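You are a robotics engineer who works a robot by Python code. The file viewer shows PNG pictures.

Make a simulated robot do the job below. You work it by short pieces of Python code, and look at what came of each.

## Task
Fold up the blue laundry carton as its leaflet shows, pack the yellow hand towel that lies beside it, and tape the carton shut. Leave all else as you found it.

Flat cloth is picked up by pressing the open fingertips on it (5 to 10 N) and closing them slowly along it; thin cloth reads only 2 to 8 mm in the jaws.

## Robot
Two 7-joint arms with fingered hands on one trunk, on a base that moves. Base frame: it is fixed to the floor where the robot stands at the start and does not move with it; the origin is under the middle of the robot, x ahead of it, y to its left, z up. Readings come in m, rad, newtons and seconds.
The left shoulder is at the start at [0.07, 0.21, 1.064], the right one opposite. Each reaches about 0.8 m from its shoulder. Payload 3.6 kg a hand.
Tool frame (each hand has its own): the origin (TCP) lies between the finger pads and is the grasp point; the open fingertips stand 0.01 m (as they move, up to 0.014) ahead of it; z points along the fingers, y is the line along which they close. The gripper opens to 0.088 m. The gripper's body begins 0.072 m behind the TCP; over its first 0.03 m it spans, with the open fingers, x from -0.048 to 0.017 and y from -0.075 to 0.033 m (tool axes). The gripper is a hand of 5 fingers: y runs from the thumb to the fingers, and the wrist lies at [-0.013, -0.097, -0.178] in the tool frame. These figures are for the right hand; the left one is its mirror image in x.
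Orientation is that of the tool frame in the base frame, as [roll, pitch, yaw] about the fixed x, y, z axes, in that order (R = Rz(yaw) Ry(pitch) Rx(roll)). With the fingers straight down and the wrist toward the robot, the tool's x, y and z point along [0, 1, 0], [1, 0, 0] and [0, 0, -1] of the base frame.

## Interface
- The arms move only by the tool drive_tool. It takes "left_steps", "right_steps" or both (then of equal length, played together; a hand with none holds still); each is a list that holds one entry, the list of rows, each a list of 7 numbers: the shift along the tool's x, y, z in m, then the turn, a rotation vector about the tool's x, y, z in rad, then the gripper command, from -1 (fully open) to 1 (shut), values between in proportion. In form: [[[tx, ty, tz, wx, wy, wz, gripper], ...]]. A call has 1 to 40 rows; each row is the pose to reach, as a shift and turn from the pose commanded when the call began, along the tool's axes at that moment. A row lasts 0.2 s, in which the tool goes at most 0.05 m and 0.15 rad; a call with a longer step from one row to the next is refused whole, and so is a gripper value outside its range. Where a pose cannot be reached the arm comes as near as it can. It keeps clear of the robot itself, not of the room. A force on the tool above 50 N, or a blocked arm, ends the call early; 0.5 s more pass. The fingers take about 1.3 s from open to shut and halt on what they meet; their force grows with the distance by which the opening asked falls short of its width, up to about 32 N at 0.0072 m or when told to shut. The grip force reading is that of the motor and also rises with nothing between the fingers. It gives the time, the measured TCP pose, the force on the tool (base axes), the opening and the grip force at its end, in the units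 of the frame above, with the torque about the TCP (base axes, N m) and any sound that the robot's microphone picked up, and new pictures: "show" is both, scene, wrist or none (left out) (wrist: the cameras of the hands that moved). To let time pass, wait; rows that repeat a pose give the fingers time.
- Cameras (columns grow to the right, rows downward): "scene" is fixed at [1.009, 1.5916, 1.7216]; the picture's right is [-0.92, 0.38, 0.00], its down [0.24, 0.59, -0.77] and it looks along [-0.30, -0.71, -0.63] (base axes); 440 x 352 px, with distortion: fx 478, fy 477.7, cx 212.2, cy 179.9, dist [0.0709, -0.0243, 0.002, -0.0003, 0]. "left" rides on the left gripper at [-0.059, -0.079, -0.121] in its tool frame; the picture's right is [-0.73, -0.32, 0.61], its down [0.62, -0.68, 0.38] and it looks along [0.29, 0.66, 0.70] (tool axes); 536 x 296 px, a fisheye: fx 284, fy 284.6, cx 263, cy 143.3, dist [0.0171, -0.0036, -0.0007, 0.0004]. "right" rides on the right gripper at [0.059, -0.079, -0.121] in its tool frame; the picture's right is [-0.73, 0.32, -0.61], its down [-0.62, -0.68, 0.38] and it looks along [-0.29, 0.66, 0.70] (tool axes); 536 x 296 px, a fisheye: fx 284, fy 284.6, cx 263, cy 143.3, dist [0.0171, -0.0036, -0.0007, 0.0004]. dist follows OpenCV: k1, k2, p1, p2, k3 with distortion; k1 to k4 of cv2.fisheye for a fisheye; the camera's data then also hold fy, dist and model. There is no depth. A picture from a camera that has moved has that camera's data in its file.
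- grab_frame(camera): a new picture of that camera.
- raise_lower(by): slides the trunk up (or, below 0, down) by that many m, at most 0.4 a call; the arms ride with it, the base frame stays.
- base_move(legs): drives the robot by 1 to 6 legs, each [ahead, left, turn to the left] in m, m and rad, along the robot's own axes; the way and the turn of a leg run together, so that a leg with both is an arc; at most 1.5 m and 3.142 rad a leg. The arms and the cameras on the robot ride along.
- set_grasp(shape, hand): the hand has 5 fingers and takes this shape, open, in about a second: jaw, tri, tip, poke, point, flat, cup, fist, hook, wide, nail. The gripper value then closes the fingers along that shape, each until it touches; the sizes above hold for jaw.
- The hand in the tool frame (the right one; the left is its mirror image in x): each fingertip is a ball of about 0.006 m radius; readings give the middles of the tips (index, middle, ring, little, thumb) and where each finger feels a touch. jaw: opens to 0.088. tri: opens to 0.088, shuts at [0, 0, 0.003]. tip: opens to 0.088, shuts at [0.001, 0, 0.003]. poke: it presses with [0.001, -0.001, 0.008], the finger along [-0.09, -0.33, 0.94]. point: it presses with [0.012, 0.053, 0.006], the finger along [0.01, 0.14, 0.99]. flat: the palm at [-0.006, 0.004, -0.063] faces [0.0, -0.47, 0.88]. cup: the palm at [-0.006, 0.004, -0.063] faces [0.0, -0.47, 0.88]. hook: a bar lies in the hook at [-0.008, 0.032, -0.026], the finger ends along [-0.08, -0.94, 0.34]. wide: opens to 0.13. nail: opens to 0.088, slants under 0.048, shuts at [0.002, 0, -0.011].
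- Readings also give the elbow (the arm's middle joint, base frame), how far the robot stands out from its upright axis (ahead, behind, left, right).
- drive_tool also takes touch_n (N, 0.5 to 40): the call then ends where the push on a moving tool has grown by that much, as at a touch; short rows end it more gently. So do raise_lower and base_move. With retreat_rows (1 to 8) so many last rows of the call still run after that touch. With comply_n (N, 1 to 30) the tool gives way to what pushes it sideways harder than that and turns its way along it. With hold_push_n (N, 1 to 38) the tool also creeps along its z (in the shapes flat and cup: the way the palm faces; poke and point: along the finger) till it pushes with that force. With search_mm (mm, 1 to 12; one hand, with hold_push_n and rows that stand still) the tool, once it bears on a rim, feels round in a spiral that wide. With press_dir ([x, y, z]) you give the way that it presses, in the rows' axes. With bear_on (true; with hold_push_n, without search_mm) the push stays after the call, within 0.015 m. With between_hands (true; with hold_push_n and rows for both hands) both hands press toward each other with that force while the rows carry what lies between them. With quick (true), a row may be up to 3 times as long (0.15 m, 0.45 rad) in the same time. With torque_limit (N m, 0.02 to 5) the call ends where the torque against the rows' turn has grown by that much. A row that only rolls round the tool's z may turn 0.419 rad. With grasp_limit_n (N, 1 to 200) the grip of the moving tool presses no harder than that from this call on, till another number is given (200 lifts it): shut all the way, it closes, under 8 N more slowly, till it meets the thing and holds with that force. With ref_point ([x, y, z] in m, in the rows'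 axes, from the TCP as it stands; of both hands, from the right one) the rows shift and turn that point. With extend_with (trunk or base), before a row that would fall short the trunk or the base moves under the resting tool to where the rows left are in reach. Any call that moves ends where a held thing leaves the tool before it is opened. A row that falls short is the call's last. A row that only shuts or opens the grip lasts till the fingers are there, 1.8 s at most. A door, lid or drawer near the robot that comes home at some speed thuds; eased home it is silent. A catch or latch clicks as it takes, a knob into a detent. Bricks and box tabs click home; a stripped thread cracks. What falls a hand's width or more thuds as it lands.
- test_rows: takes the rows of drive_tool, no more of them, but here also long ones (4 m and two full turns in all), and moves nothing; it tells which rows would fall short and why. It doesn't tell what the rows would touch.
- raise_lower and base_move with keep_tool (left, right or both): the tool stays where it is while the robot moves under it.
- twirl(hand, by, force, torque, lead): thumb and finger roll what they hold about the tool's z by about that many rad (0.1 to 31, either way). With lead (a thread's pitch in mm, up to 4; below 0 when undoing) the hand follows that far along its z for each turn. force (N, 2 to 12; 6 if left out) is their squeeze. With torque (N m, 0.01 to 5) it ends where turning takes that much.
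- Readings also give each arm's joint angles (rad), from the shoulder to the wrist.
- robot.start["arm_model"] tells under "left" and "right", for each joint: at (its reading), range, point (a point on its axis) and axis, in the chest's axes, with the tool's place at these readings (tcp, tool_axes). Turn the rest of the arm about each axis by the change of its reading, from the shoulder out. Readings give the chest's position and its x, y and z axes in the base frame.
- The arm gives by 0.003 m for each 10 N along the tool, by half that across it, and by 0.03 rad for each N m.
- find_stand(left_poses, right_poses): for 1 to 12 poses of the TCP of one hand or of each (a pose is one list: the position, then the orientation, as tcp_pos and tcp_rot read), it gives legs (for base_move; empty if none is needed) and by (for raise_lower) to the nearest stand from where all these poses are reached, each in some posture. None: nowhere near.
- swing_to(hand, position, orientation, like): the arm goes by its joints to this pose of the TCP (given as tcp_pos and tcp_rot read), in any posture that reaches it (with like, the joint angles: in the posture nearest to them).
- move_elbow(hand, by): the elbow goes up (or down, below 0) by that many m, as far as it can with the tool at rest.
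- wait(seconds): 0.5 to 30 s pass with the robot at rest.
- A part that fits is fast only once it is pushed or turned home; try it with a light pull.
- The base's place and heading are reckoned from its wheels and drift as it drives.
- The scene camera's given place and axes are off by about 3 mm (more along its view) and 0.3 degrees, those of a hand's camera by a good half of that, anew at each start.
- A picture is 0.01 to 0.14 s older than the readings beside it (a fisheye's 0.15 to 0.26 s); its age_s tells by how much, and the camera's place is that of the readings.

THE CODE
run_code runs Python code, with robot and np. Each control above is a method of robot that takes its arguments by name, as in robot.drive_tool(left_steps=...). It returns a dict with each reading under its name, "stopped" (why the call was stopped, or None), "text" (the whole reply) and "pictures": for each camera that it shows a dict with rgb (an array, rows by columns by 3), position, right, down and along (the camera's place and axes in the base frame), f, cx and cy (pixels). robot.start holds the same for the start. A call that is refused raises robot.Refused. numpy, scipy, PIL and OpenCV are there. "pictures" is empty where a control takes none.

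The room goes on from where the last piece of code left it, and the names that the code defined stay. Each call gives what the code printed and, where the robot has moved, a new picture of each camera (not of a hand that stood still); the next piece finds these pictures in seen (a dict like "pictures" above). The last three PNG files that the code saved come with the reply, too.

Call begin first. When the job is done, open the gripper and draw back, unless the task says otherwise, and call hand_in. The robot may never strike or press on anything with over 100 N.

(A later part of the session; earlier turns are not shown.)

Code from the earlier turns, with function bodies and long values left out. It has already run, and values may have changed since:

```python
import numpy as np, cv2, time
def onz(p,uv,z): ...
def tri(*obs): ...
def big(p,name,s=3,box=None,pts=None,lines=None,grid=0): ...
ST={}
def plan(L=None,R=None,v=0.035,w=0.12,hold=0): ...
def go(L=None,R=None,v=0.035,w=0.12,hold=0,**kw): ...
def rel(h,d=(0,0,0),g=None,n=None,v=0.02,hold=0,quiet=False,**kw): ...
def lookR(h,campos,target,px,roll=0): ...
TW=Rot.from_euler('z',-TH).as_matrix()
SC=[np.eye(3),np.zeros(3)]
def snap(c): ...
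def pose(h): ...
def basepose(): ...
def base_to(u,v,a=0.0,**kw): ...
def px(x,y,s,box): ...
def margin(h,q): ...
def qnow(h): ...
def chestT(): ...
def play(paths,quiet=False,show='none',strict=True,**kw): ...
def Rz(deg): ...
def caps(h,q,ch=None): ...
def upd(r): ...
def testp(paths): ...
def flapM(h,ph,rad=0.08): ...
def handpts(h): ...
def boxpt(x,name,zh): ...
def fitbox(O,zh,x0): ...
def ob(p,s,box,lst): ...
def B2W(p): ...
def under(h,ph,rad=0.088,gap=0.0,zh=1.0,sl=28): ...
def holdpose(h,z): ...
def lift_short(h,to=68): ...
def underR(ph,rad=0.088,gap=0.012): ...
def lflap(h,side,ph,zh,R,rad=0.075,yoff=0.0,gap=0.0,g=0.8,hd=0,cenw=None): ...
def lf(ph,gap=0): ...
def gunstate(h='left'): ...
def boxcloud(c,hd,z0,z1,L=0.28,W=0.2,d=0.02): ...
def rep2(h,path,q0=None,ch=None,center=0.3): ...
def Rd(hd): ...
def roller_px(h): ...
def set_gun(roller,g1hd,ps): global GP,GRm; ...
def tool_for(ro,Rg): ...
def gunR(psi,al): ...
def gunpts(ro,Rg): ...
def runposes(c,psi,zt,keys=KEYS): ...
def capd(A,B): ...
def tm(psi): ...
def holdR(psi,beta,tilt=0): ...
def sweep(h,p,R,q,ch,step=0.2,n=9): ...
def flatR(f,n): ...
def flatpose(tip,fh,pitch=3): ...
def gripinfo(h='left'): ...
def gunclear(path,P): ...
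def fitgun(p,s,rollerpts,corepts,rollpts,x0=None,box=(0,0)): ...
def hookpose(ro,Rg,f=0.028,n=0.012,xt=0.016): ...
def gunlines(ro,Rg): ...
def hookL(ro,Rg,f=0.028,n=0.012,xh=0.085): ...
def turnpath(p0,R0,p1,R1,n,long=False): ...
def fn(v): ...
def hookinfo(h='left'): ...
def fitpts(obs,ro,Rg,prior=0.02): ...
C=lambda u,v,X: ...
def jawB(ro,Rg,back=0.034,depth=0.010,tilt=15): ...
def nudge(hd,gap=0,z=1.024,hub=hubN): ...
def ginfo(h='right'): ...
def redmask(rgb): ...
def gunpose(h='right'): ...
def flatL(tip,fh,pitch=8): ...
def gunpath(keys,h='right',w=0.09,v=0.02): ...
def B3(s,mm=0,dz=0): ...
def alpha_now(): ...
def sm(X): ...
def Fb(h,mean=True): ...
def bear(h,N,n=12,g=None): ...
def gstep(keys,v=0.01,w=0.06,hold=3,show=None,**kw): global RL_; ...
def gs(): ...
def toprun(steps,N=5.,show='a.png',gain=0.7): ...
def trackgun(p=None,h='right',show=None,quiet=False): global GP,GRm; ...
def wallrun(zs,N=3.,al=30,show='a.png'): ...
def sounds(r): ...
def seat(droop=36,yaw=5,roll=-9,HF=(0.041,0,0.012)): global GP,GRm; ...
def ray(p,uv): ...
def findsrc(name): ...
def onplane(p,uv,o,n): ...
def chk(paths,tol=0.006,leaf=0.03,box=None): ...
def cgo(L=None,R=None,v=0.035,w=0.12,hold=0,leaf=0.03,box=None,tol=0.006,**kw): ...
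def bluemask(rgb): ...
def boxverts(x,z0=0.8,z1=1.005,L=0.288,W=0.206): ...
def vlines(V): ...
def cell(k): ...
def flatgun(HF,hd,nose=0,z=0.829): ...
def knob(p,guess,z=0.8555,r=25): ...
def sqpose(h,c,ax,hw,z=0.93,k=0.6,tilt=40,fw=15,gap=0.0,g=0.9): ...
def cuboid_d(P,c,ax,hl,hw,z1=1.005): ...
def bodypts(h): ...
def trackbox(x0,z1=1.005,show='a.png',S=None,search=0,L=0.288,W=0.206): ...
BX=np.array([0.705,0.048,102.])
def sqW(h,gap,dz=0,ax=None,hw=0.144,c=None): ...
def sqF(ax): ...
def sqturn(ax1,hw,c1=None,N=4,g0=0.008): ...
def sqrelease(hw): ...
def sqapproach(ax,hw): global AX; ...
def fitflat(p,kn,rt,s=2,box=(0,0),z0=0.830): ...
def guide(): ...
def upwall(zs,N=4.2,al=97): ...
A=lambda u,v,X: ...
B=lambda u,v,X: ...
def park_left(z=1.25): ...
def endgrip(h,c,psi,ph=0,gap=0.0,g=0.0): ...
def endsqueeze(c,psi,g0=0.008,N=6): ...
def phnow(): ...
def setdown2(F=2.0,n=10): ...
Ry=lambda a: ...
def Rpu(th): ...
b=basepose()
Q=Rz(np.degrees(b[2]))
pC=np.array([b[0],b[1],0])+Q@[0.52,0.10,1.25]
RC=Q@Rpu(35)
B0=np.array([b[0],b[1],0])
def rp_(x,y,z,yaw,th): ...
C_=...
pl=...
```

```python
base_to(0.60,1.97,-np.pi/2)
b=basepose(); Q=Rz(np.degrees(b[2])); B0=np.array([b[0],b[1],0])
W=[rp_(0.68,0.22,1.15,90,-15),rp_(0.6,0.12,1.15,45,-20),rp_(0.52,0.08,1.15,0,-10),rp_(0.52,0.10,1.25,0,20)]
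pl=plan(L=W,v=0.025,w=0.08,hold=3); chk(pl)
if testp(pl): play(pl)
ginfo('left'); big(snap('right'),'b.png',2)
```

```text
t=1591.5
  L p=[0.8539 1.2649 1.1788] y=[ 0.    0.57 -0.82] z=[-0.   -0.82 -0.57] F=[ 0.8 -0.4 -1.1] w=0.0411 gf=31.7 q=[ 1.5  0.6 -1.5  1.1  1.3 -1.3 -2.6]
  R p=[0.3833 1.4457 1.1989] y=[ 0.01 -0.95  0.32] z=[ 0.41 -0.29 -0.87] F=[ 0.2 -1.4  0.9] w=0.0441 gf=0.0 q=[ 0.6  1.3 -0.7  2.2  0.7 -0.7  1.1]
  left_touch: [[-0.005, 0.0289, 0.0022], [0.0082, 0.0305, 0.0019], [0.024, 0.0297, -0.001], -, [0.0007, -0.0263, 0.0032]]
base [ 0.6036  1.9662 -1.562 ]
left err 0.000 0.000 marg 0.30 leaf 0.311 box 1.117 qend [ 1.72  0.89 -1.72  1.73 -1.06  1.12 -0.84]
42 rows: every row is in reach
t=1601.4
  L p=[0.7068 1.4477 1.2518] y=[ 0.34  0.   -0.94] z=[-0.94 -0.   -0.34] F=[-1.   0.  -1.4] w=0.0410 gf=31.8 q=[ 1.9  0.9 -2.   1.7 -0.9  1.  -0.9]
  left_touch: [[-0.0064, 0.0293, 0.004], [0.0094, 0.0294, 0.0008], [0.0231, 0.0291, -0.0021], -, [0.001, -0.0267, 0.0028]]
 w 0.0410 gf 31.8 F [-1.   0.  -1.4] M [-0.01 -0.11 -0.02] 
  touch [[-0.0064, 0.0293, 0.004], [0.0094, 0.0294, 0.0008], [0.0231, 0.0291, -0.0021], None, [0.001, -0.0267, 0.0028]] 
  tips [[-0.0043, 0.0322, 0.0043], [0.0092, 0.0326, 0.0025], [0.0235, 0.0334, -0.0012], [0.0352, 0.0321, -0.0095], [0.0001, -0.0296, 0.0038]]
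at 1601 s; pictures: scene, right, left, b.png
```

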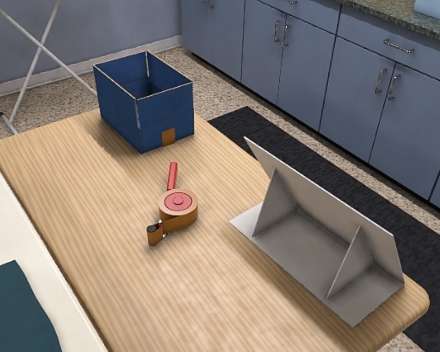

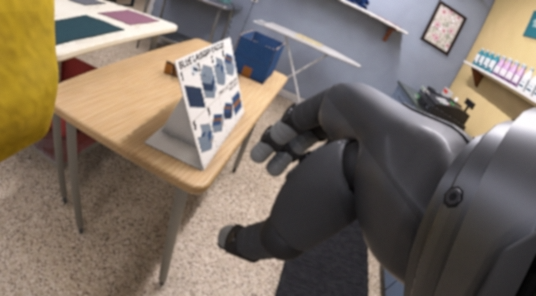

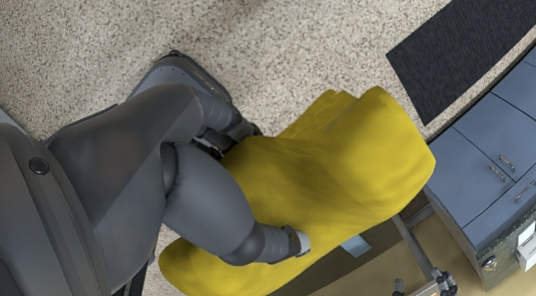

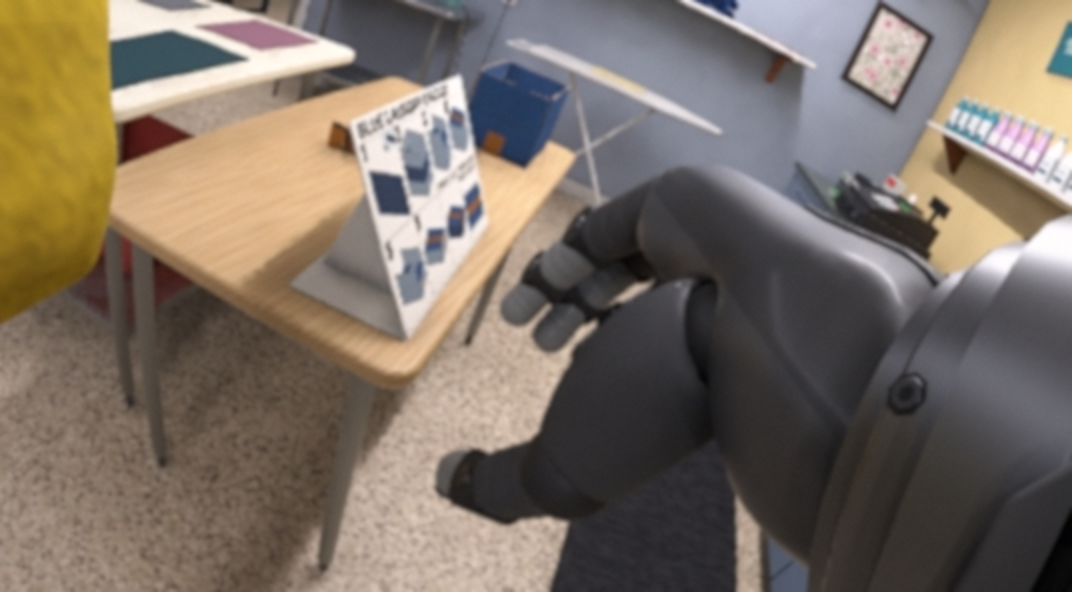

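```python
b=basepose(); base_to(b[0],b[1],0)
base_to(0.04,1.45,0)
base_to(0.04,0.20,0); print(ST['left_touch'],ST['left_width'])
ps=snap('scene'); big(ps,'a.png',4,box=(50,0,330,200),lines=vlines(boxverts(BX))); pr=snap('right'); big(pr,'b.png',2,lines=vlines(boxverts(BX)))
```

```text
t=1605.5
  L p=[1.1207 2.0652 1.2512] y=[ 0.    0.34 -0.94] z=[-0.01 -0.94 -0.34] F=[ 0.3 -0.1 -3. ] w=0.0410 gf=31.9 q=[ 1.9  0.9 -2.   1.7 -0.9  1.  -0.9]
  R p=[1.1178 1.7417 1.2001] y=[ 0.95 -0.    0.32] z=[ 0.29  0.4  -0.87] F=[-0.6 -0.3 -0.3] w=0.0441 gf=0.1 q=[ 0.6  1.3 -0.7  2.2  0.7 -0.7  1.1]
  left_touch: [[-0.0058, 0.0289, 0.0042], [0.0086, 0.0288, 0.0013], [0.0236, 0.0283, -0.0024], -, [0.0002, -0.026, 0.0029]]
base [ 0.5991  1.9612 -0.008 ]
t=1609.7
  L p=[0.5562 1.566  1.251 ] y=[ 0.    0.34 -0.94] z=[-0.01 -0.94 -0.34] F=[ 0.5 -0.1 -2.2] w=0.0410 gf=32.4 q=[ 1.9  0.9 -2.   1.7 -0.9  1.  -0.9]
  R p=[0.5511 1.2441 1.1992] y=[ 0.95 -0.01  0.32] z=[ 0.3   0.4  -0.87] F=[ 0.3 -0.6  0.2] w=0.0441 gf=0.1 q=[ 0.6  1.3 -0.7  2.2  0.7 -0.7  1.1]
  left_touch: [[-0.0049, 0.0291, 0.004], [0.0086, 0.0285, 0.0], [0.0229, 0.0292, -0.0018], -, [-0.0003, -0.0258, 0.0036]]
base [ 0.0336  1.4674 -0.012 ]
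t=1616.8
  L p=[0.5606 0.3308 1.2529] y=[-0.    0.34 -0.94] z=[ 0.   -0.94 -0.34] F=[ 0.5  0.2 -2.4] w=0.0408 gf=32.0 q=[ 2.   0.9 -2.   1.8 -0.9  1.  -0.9]
  R p=[0.5623 0.007  1.201 ] y=[0.95 0.01 0.32] z=[ 0.29  0.4  -0.87] F=[0.4 0.2 0.1] w=0.0441 gf=0.0 q=[ 0.5  1.3 -0.7  2.3  0.7 -0.7  1.2]
  left_touch: [[-0.0052, 0.0294, 0.0032], [0.0091, 0.0293, 0.0015], [0.0229, 0.0289, -0.0012], -, [0.0002, -0.0267, 0.0024]]
base [0.0441 0.2265 0.008 ]
[[-0.0052, 0.0294, 0.0032], [0.0091, 0.0293, 0.0015], [0.0229, 0.0289, -0.0012], None, [0.0002, -0.0267, 0.0024]] 0.0408
at 1617 s; pictures: scene, right, left, a.png, b.png
```

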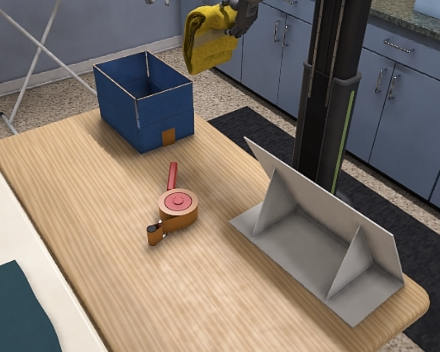

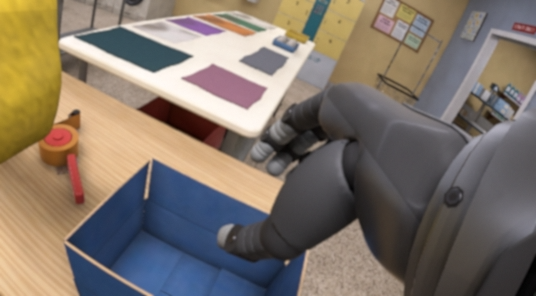

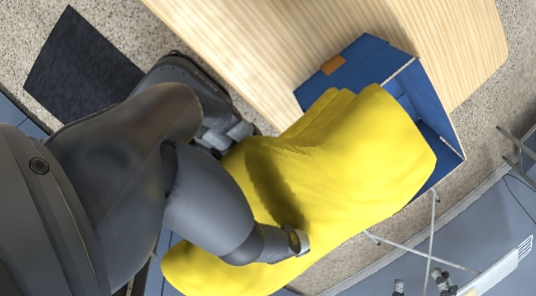

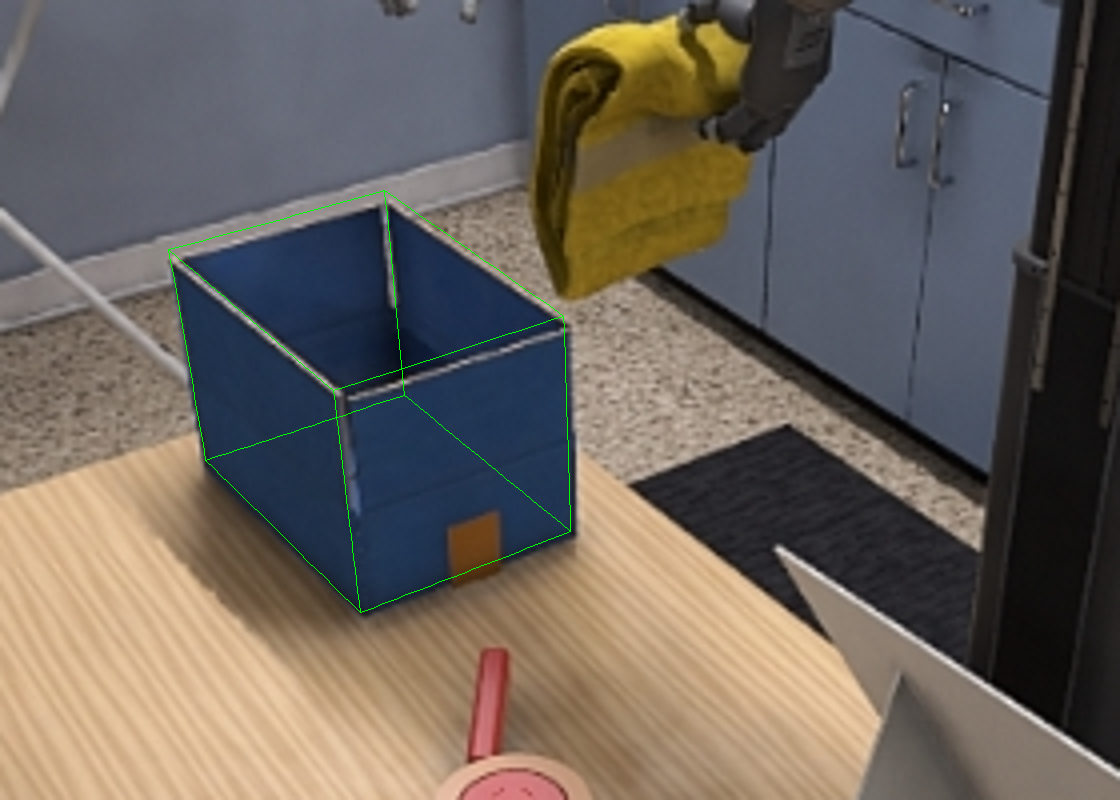

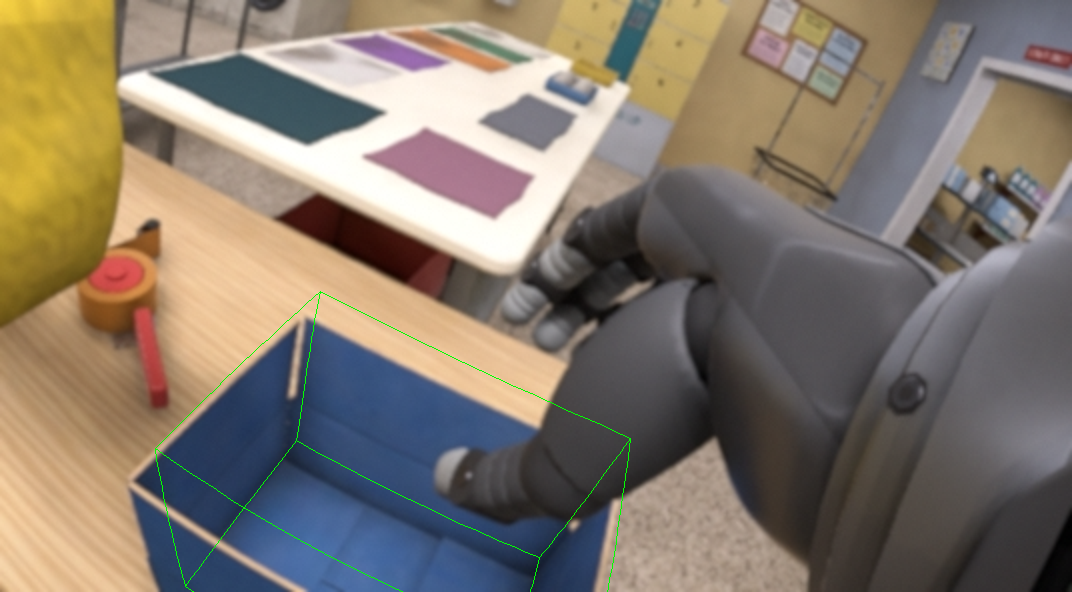

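```python
base_to(0.16,-0.03,0)
p,R=lookR('right',np.array([0.60,-0.28,1.25]),np.array([0.675,0.03,0.98]),(130,150),-20); print(p,R.round(2))
pl=plan(R=[(p,R,0.8)]); chk(pl)
if testp(pl): play(pl,quiet=True)
pr=snap('right'); big(pr,'a.png',3,box=(0,0,340,296),grid=20); ps=snap('scene'); big(ps,'b.png',5,box=(60,0,260,180))
```

```text
t=1619.6
  L p=[0.6788 0.0708 1.253 ] y=[-0.    0.34 -0.94] z=[ 0.   -0.94 -0.34] F=[ 0.6  0.5 -1.8] w=0.0408 gf=31.9 q=[ 2.   0.9 -2.   1.8 -0.9  1.  -0.9]
  R p=[ 0.6795 -0.2496  1.2007] y=[0.95 0.01 0.32] z=[ 0.29  0.41 -0.87] F=[0.4 0.5 0. ] w=0.0441 gf=0.1 q=[ 0.5  1.3 -0.7  2.3  0.7 -0.7  1.2]
  left_touch: [[-0.0056, 0.03, 0.0032], [0.0086, 0.0306, 0.002], [0.0229, 0.0301, -0.0016], -, [0.0012, -0.026, 0.0032]]
base [ 0.1616 -0.0332  0.002 ]
[ 0.6923 -0.1942  1.1579] [[-0.86  0.51  0.01]
 [ 0.46  0.78  0.43]
 [ 0.21  0.37 -0.9 ]]
right err 0.000 0.000 marg 0.28 leaf 0.754 box 0.181 qend [ 0.66  0.97 -0.68  1.78  1.84 -0.91 -0.61]
8 rows: every row is in reach
at 1622 s; pictures: scene, right, left, a.png, b.png
```

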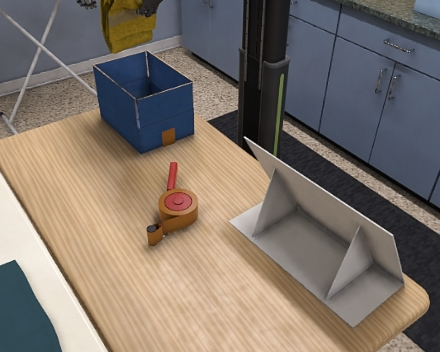

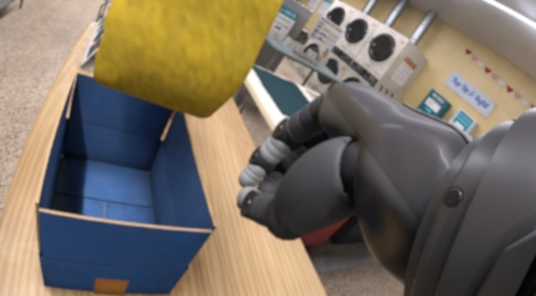

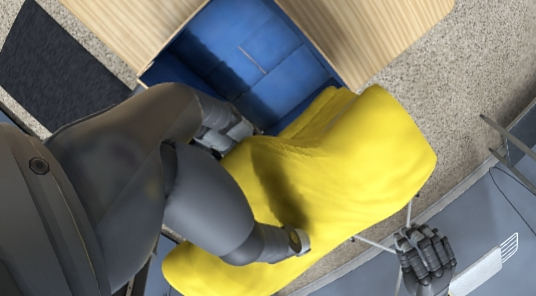

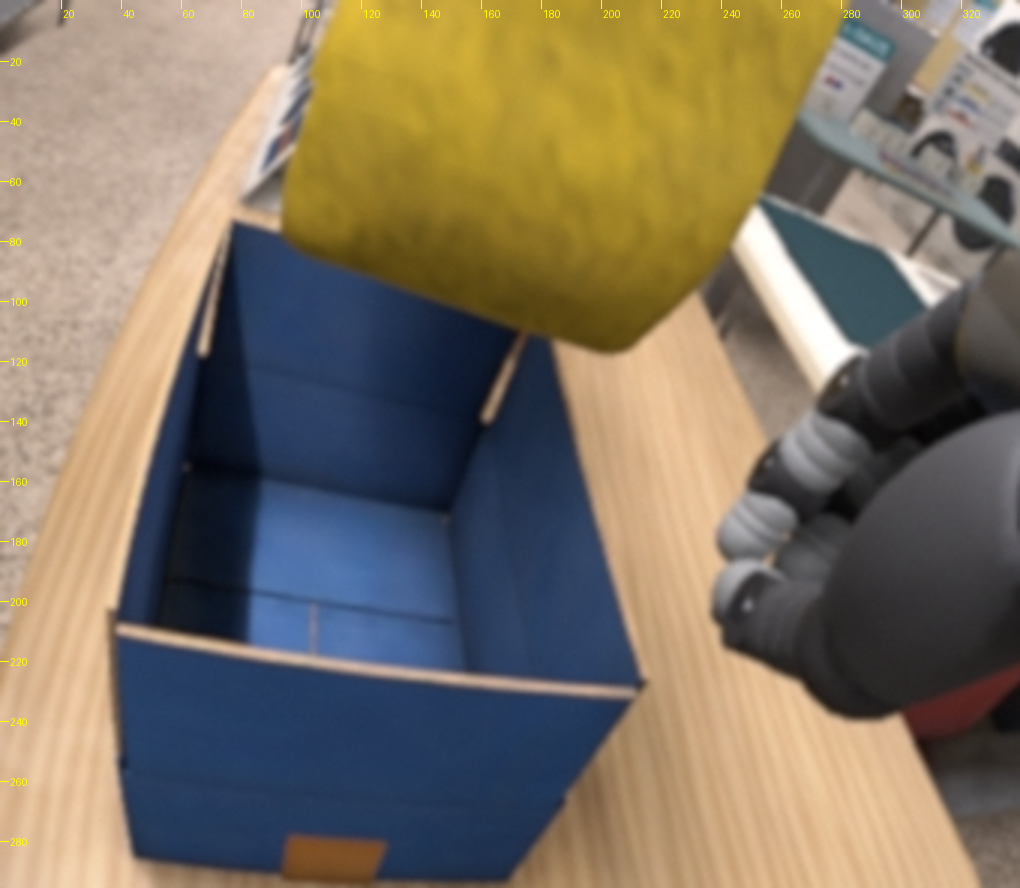

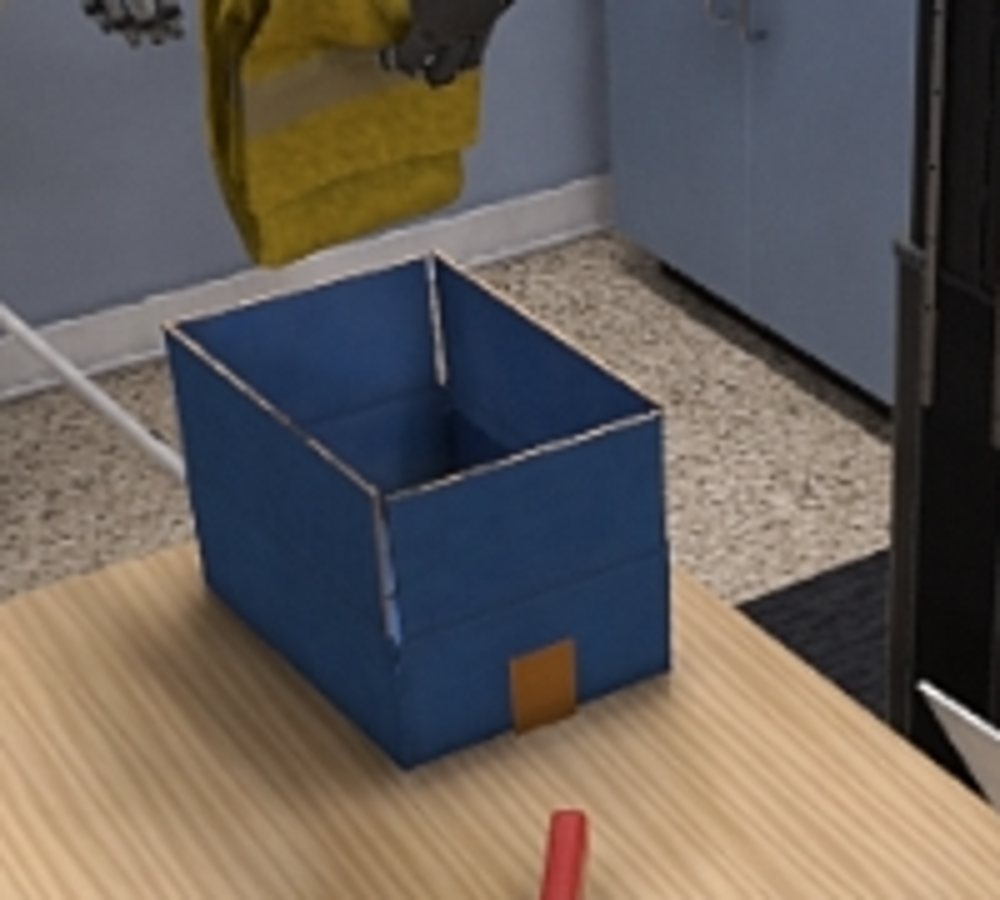

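```python
P_=lambda x,y:px(x,y,3,(0,0))
for nm,xy,z in[('NR top',(117,630),1.0),('FR top',(640,692),1.0),('NL top',(233,218),1.0),('NR hinge',(120,765),0.903),('FR hinge',(567,797),0.903),('NL hinge',(203,355),0.903),('FL hinge',(487,420),0.903),('NR bot',(135,857),0.803),('FR bot',(508,878),0.803),('inNL',(186,466),0.808),('inFL',(447,518),0.808)]:
    print(nm,onz(pr,P_(*xy),z).round(3))
x=trackbox(BX,S=ps,show=None)
pl=snap('left')
print(tri((pr,P_(612,352)),(ps,px(272,267,5,(60,0)))),tri((pr,P_(285,240)),(ps,px(462,195,5,(60,0)))))
```

```text
NR top [ 0.567 -0.106  1.   ]
FR top [ 0.762 -0.108  1.   ]
NL top [0.566 0.173 1.   ]
NR hinge [ 0.564 -0.104  0.903]
FR hinge [ 0.768 -0.105  0.903]
NL hinge [0.565 0.172 0.903]
FL hinge [0.761 0.171 0.903]
NR bot [ 0.565 -0.104  0.803]
FR bot [ 0.768 -0.106  0.803]
inNL [0.565 0.171 0.808]
inFL [0.761 0.168 0.808]
box [ 0.7028  0.0497 92.0949  1.8335] med res 0.26 n 207
(array([0.7569, 0.0125, 1.0722]), [8.7, 3.7]) (array([ 0.6108, -0.0027,  1.0856]), [11.6, 3.9])
at 1622 s; pictures: none, as the robot has not moved
```

```python
SC[1]=np.array([-0.036,0.003,0]); BX[:]=[0.665,0.033,90.]; BC=BX[:2].copy(); PSI=90.; BOXP=boxcloud(BC,0,0.8,1.005)
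XT=0.663
W=[(np.array([XT,0.02,1.22]),Rpu(35),1),(np.array([XT,0.0,1.10]),Rpu(50),1),(np.array([XT,0.0,1.02]),Rpu(55),1),(np.array([XT,0.035,0.975]),Rpu(58),1),(np.array([XT,0.07,0.92]),Rpu(62),1),(np.array([XT,0.08,0.89]),Rpu(65),1)]
pl=plan(L=W,v=0.015,w=0.06); o=rep2('left',pl['left']); testp(pl); print([round(margin('left',x[0]),2) for x in o[::3]])
print(min(capd(caps('left',x[0]),caps('right',qnow('right'))) for x in o))
```

```text
left err 0.000 0.000 marg 0.27 leaf 0.355 box -0.030 qend [ 1.22  0.37 -2.02  1.35 -1.94  1.14 -0.37]
32 rows: every row is in reach
[0.32, 0.3, 0.3, 0.3, 0.29, 0.28, 0.28, 0.28, 0.27, 0.27, 0.27]
0.14645858206598664
at 1622 s; pictures: scene
```

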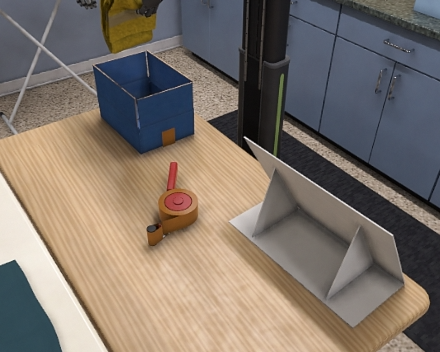

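```python
go(L=[(np.array([XT,0.03,1.215]),Rpu(45),1)],v=0.012,w=0.05,hold=6)
def look2():
    pr=snap('right'); big(pr,'a.png',3,box=(0,0,340,296)); ps=snap('scene'); big(ps,'b.png',5,box=(60,0,260,180)); return pr,ps
pr,ps=look2()
```

```text
t=1625.8
  L p=[0.6637 0.0293 1.213 ] y=[ 0.    0.71 -0.71] z=[-0.   -0.71 -0.71] F=[-0.4 -0.2 -2.9] w=0.0407 gf=32.0 q=[ 2.1  0.6 -2.1  1.9 -1.2  1.1 -0.5]
  left_mean force: [-0.08, 0.16, -1.94]
  left_touch: [[-0.0051, 0.0297, 0.0036], [0.0082, 0.0284, 0.002], [0.0226, 0.0288, -0.0014], -, [-0.0002, -0.0264, 0.0028]]
  right_mean force: [0.13, 0.14, 0.1]
at 1626 s; pictures: scene, right, left, a.png, b.png
```

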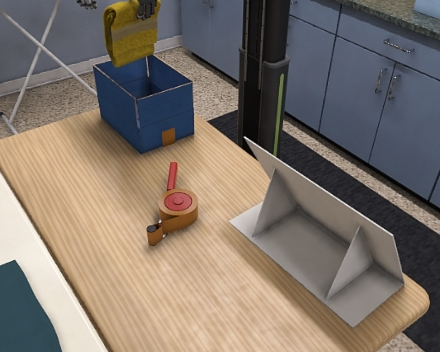

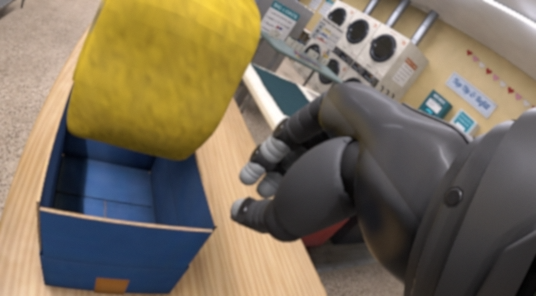

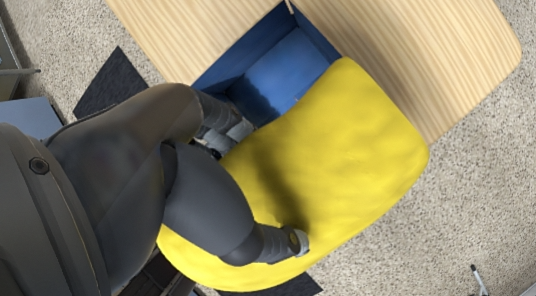

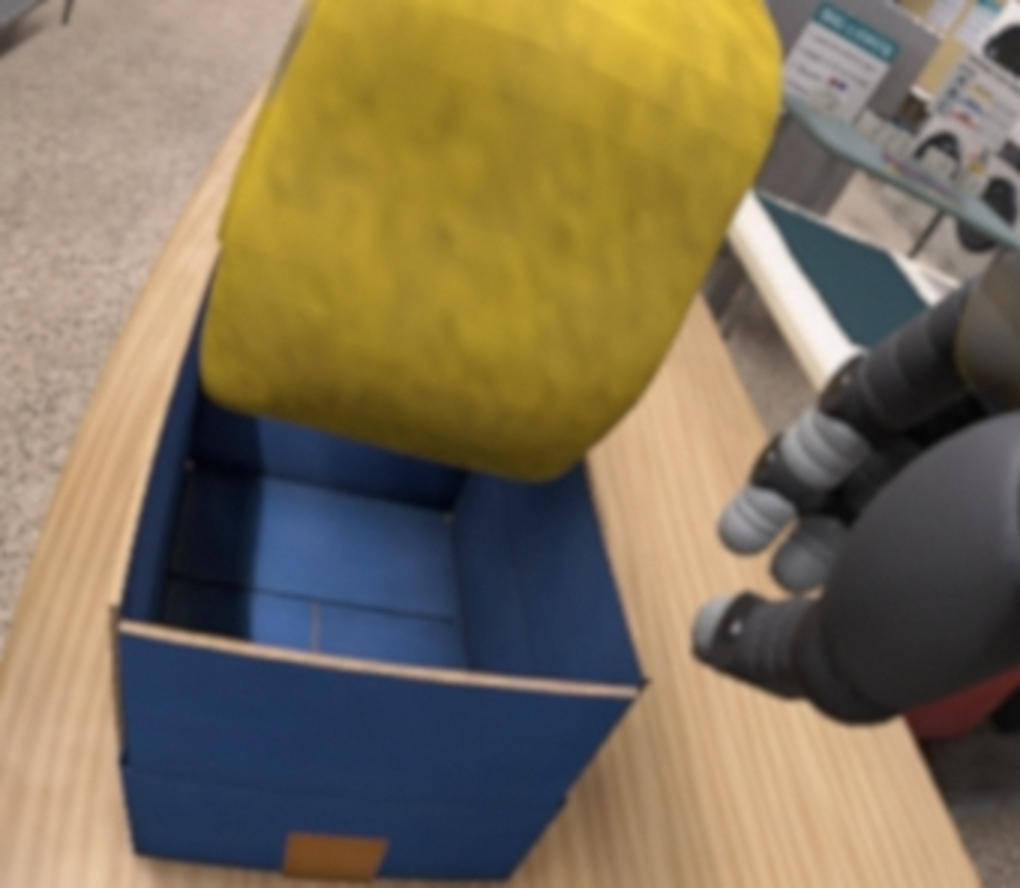

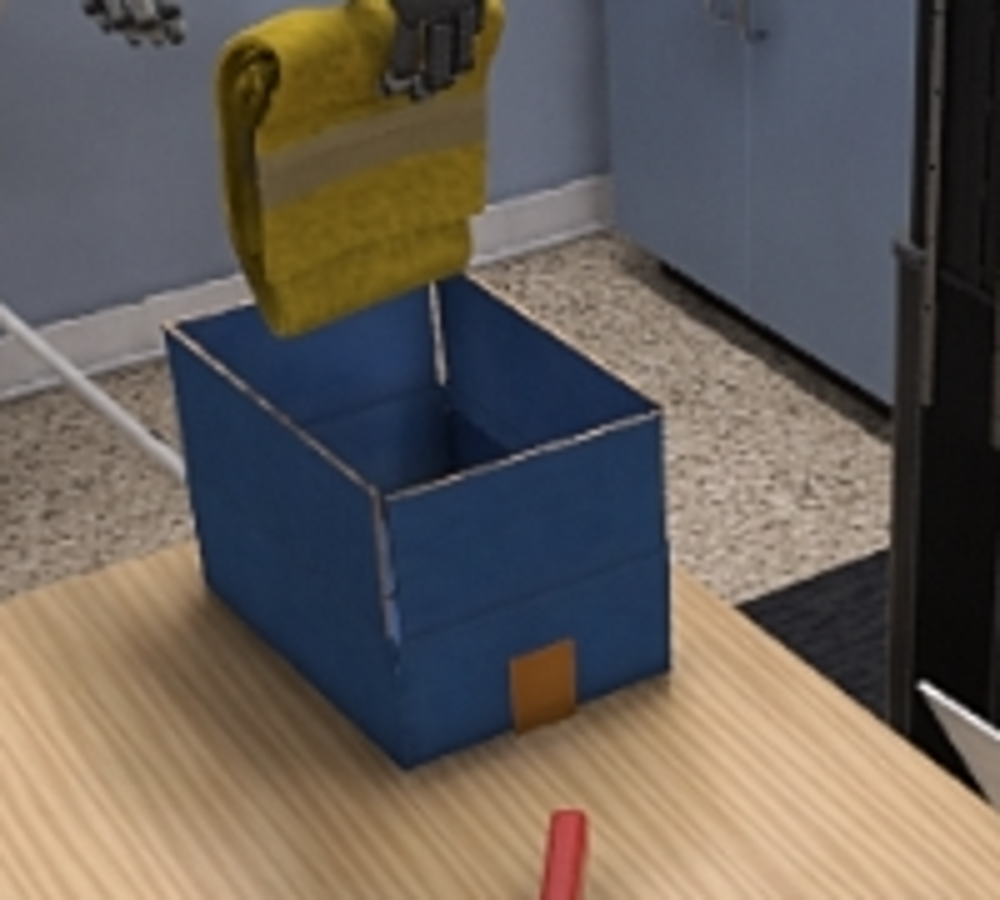

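```python
print(tri((pr,P_(545,478)),(ps,px(288,335,5,(60,0)))),tri((pr,P_(212,398)),(ps,px(465,268,5,(60,0)))))
for z in(1.02,): print([onz(pr,P_(*xy),z).round(3) for xy in[(545,478),(212,398)]])
r=go(L=[(np.array([XT,0.02,1.15]),Rpu(50),1)],v=0.005,w=0.05,hold=3,touch_n=2.5)
pr,ps=look2()
```

```text
(array([ 0.7258, -0.0165,  1.0227]), [2.8, 1.2]) (array([ 0.5869, -0.0209,  1.031 ]), [0.4, 0.1])
[array([ 0.731, -0.015,  1.02 ]), array([ 0.586, -0.007,  1.02 ])]
t=1629.3
  L p=[0.663  0.022  1.1501] y=[-0.    0.77 -0.64] z=[ 0.   -0.64 -0.77] F=[ 0.4  0.9 -1.8] w=0.0407 gf=31.8 q=[ 2.   0.5 -2.2  1.8 -1.3  1.  -0.4]
  left_mean force: [0.06, -0.15, -2.5]
  left_touch: [[-0.0047, 0.0299, 0.0027], [0.0093, 0.0294, 0.0022], [0.0227, 0.0293, -0.0011], -, [0.0, -0.0257, 0.004]]
  right_mean force: [0.15, 0.33, -0.09]
at 1629 s; pictures: scene, left, a.png, b.png
```

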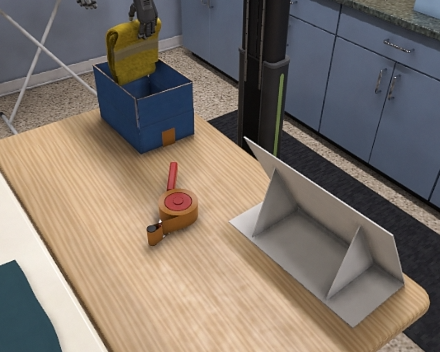

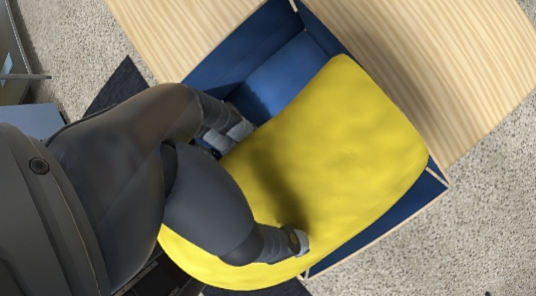

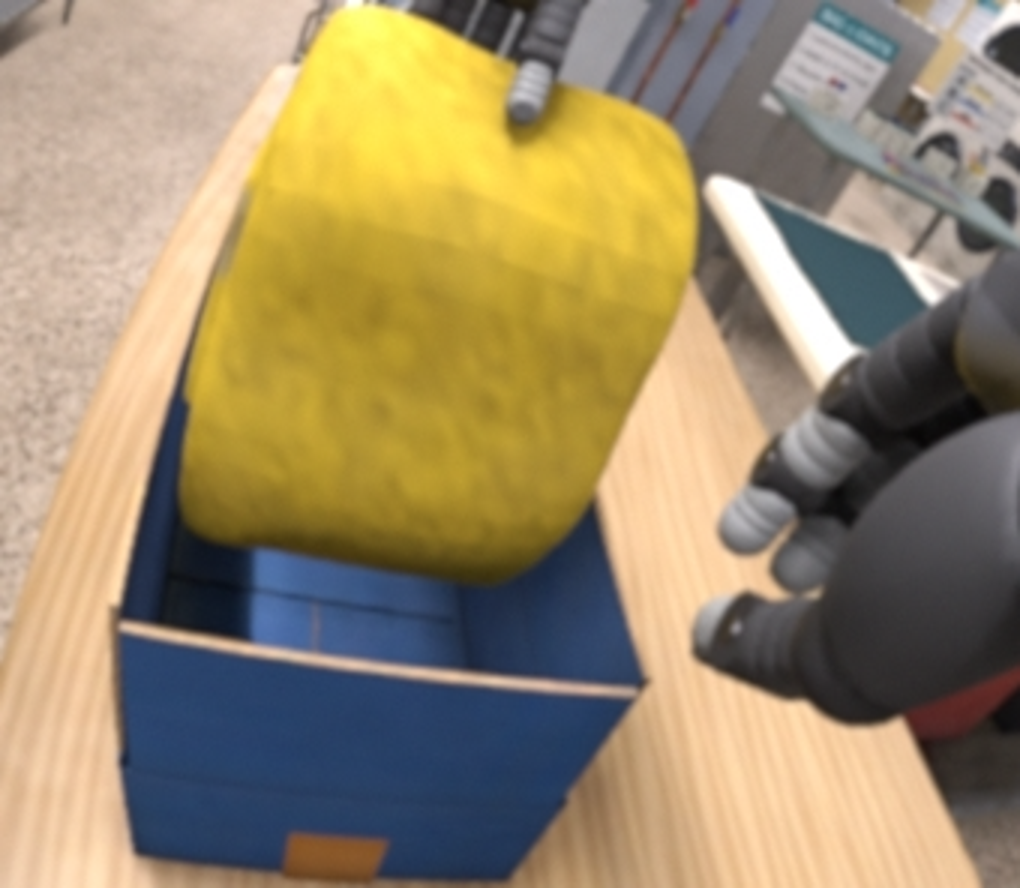

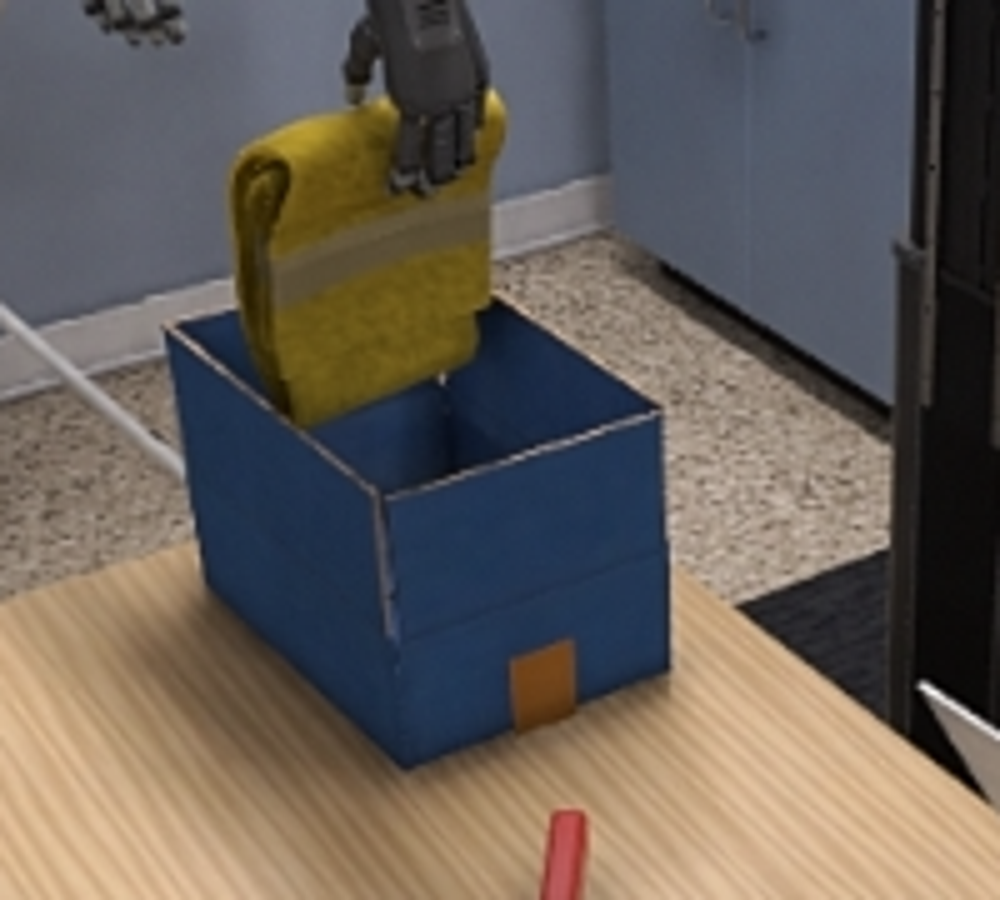

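```python
r=go(L=[(np.array([XT,-0.018,1.08]),Rpu(55),1),(np.array([XT,-0.02,1.03]),Rpu(55),1)],v=0.006,w=0.05,hold=3,touch_n=3,quiet=True); print(r['stopped'])
for k in range(8):
    F=TW@np.array(ST['left_mean force']); print(pose('left')[0].round(3),F.round(1))
    if F[2]>-1.0: break
    rel('left',(0,0,-0.006),v=0.003,hold=3,quiet=True)
pr,ps=look2()
```

```text
None
[ 0.663 -0.021  1.03 ] [-0.  -0.2 -1.8]
[ 0.661 -0.021  1.025] [ 0.4 -0.1 -1.8]
[ 0.664 -0.022  1.019] [-0.1  0.  -1.9]
[ 0.664 -0.02   1.012] [ 0.3 -0.3 -1.9]
[ 0.662 -0.021  1.008] [-0.3 -0.  -1.3]
[ 0.662 -0.02   1.003] [-1.4  1.2  2. ]
at 1641 s; pictures: scene, left, a.png, b.png
```

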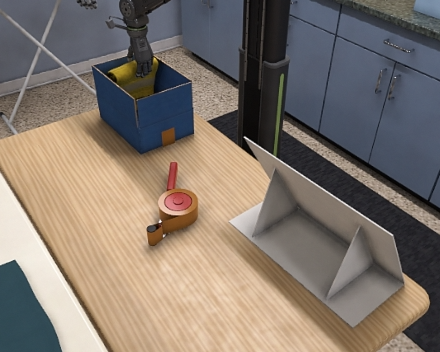

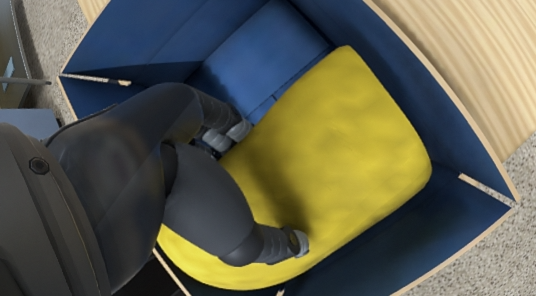

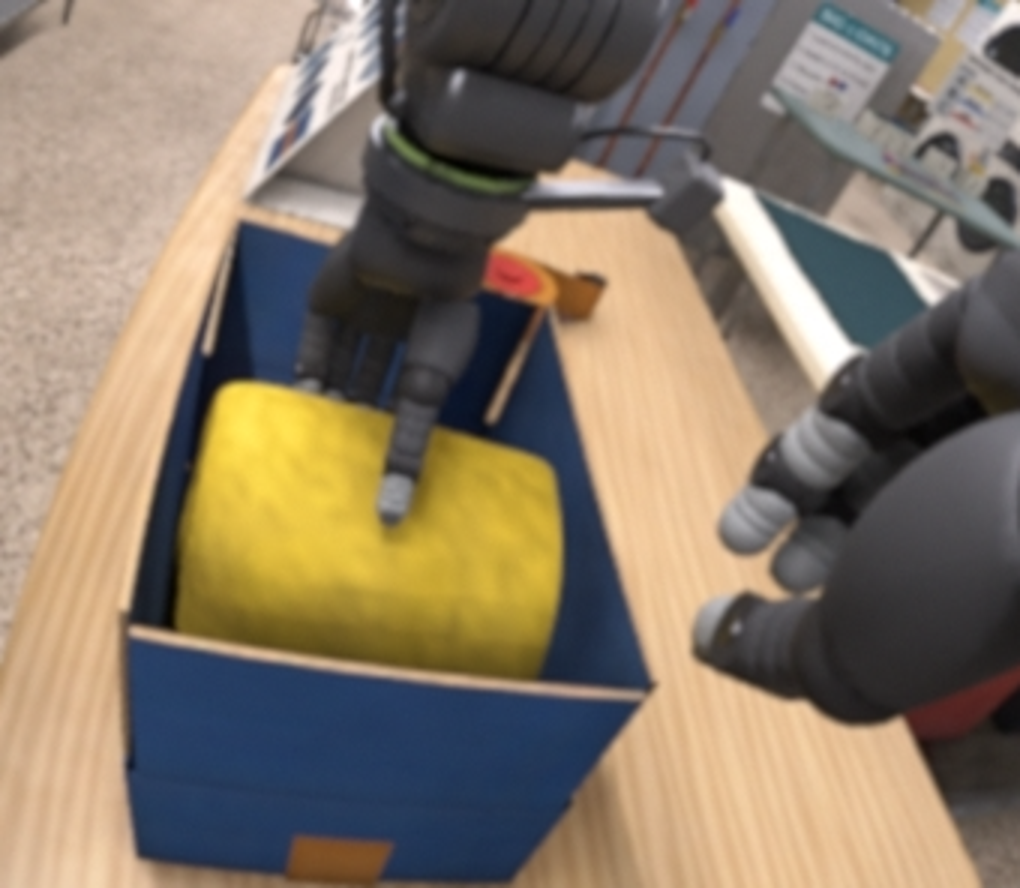

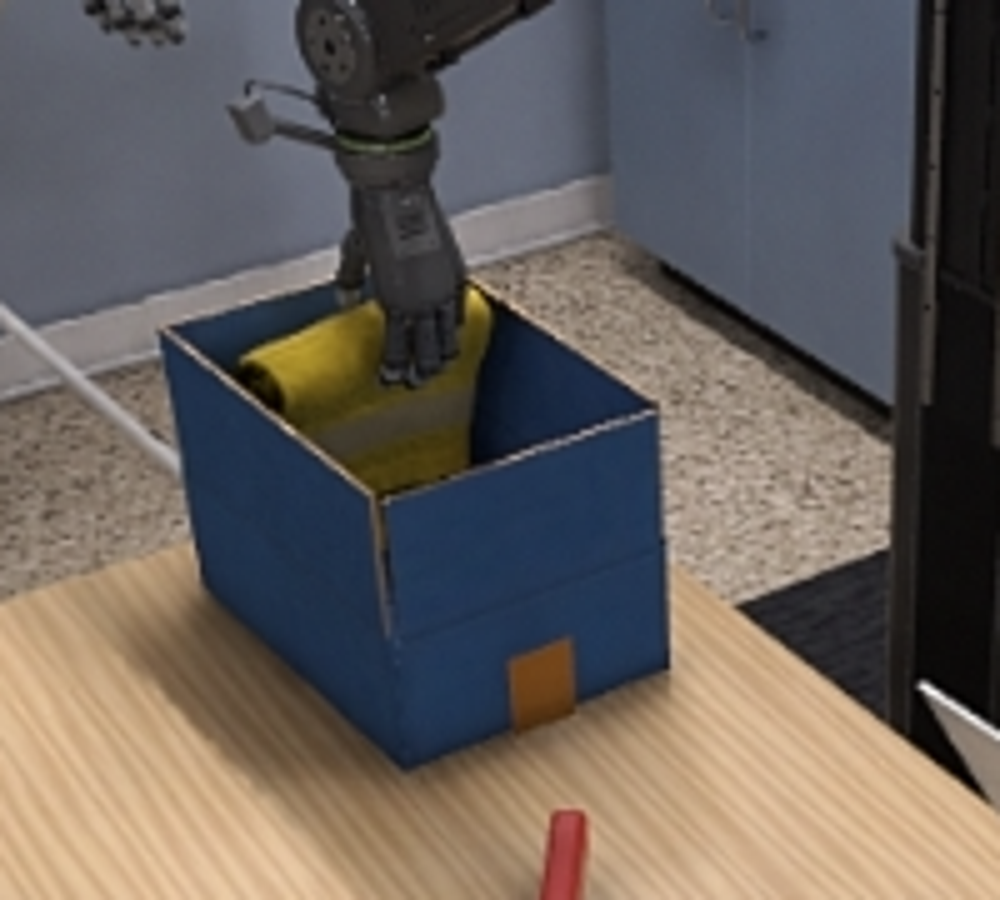

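```python
p=np.array([XT,-0.02,1.005]); th=55
for k in range(14):
    F=TW@np.array(ST['left_mean force'])
    dy=0.012 if p[1]<0.065 else 0; dz=-0.009 if F[2]<-0.9 else (-0.004 if F[2]<0.6 else 0)
    if dy==0 and dz==0: break
    p=p+[0,dy,dz]; go(L=[(p,Rpu(th),1)],v=0.006,hold=3,quiet=True); print(p.round(3),(TW@np.array(ST['left_mean force'])).round(1))
pr,ps=look2(); big(snap('left'),'c.png',2)
```

```text
[ 0.663 -0.008  1.005] [-0.2  0.3 -0.9]
[0.663 0.004 1.001] [-0.5 -0.1 -1. ]
[0.663 0.016 0.992] [-0.   0.2 -0.6]
[0.663 0.028 0.988] [ 0.1  0.7 -0.6]
[0.663 0.04  0.984] [-0.3  0.  -0.6]
[0.663 0.052 0.98 ] [-0.6  0.5 -0.5]
[0.663 0.064 0.976] [ 0.   0.5 -0.6]
[0.663 0.076 0.972] [ 0.  -0.  -0.9]
[0.663 0.076 0.968] [ 0.1  0.5 -0.4]
[0.663 0.076 0.964] [ 0.2  0.4 -0.6]
[0.663 0.076 0.96 ] [-0.2  0.5 -0.7]
[0.663 0.076 0.956] [ 0.1  0.3 -0.5]
[0.663 0.076 0.952] [-0.1  0.8 -0.7]
[0.663 0.076 0.948] [-0.3  0.6 -0.6]
at 1657 s; pictures: scene, left, a.png, b.png, c.png
```

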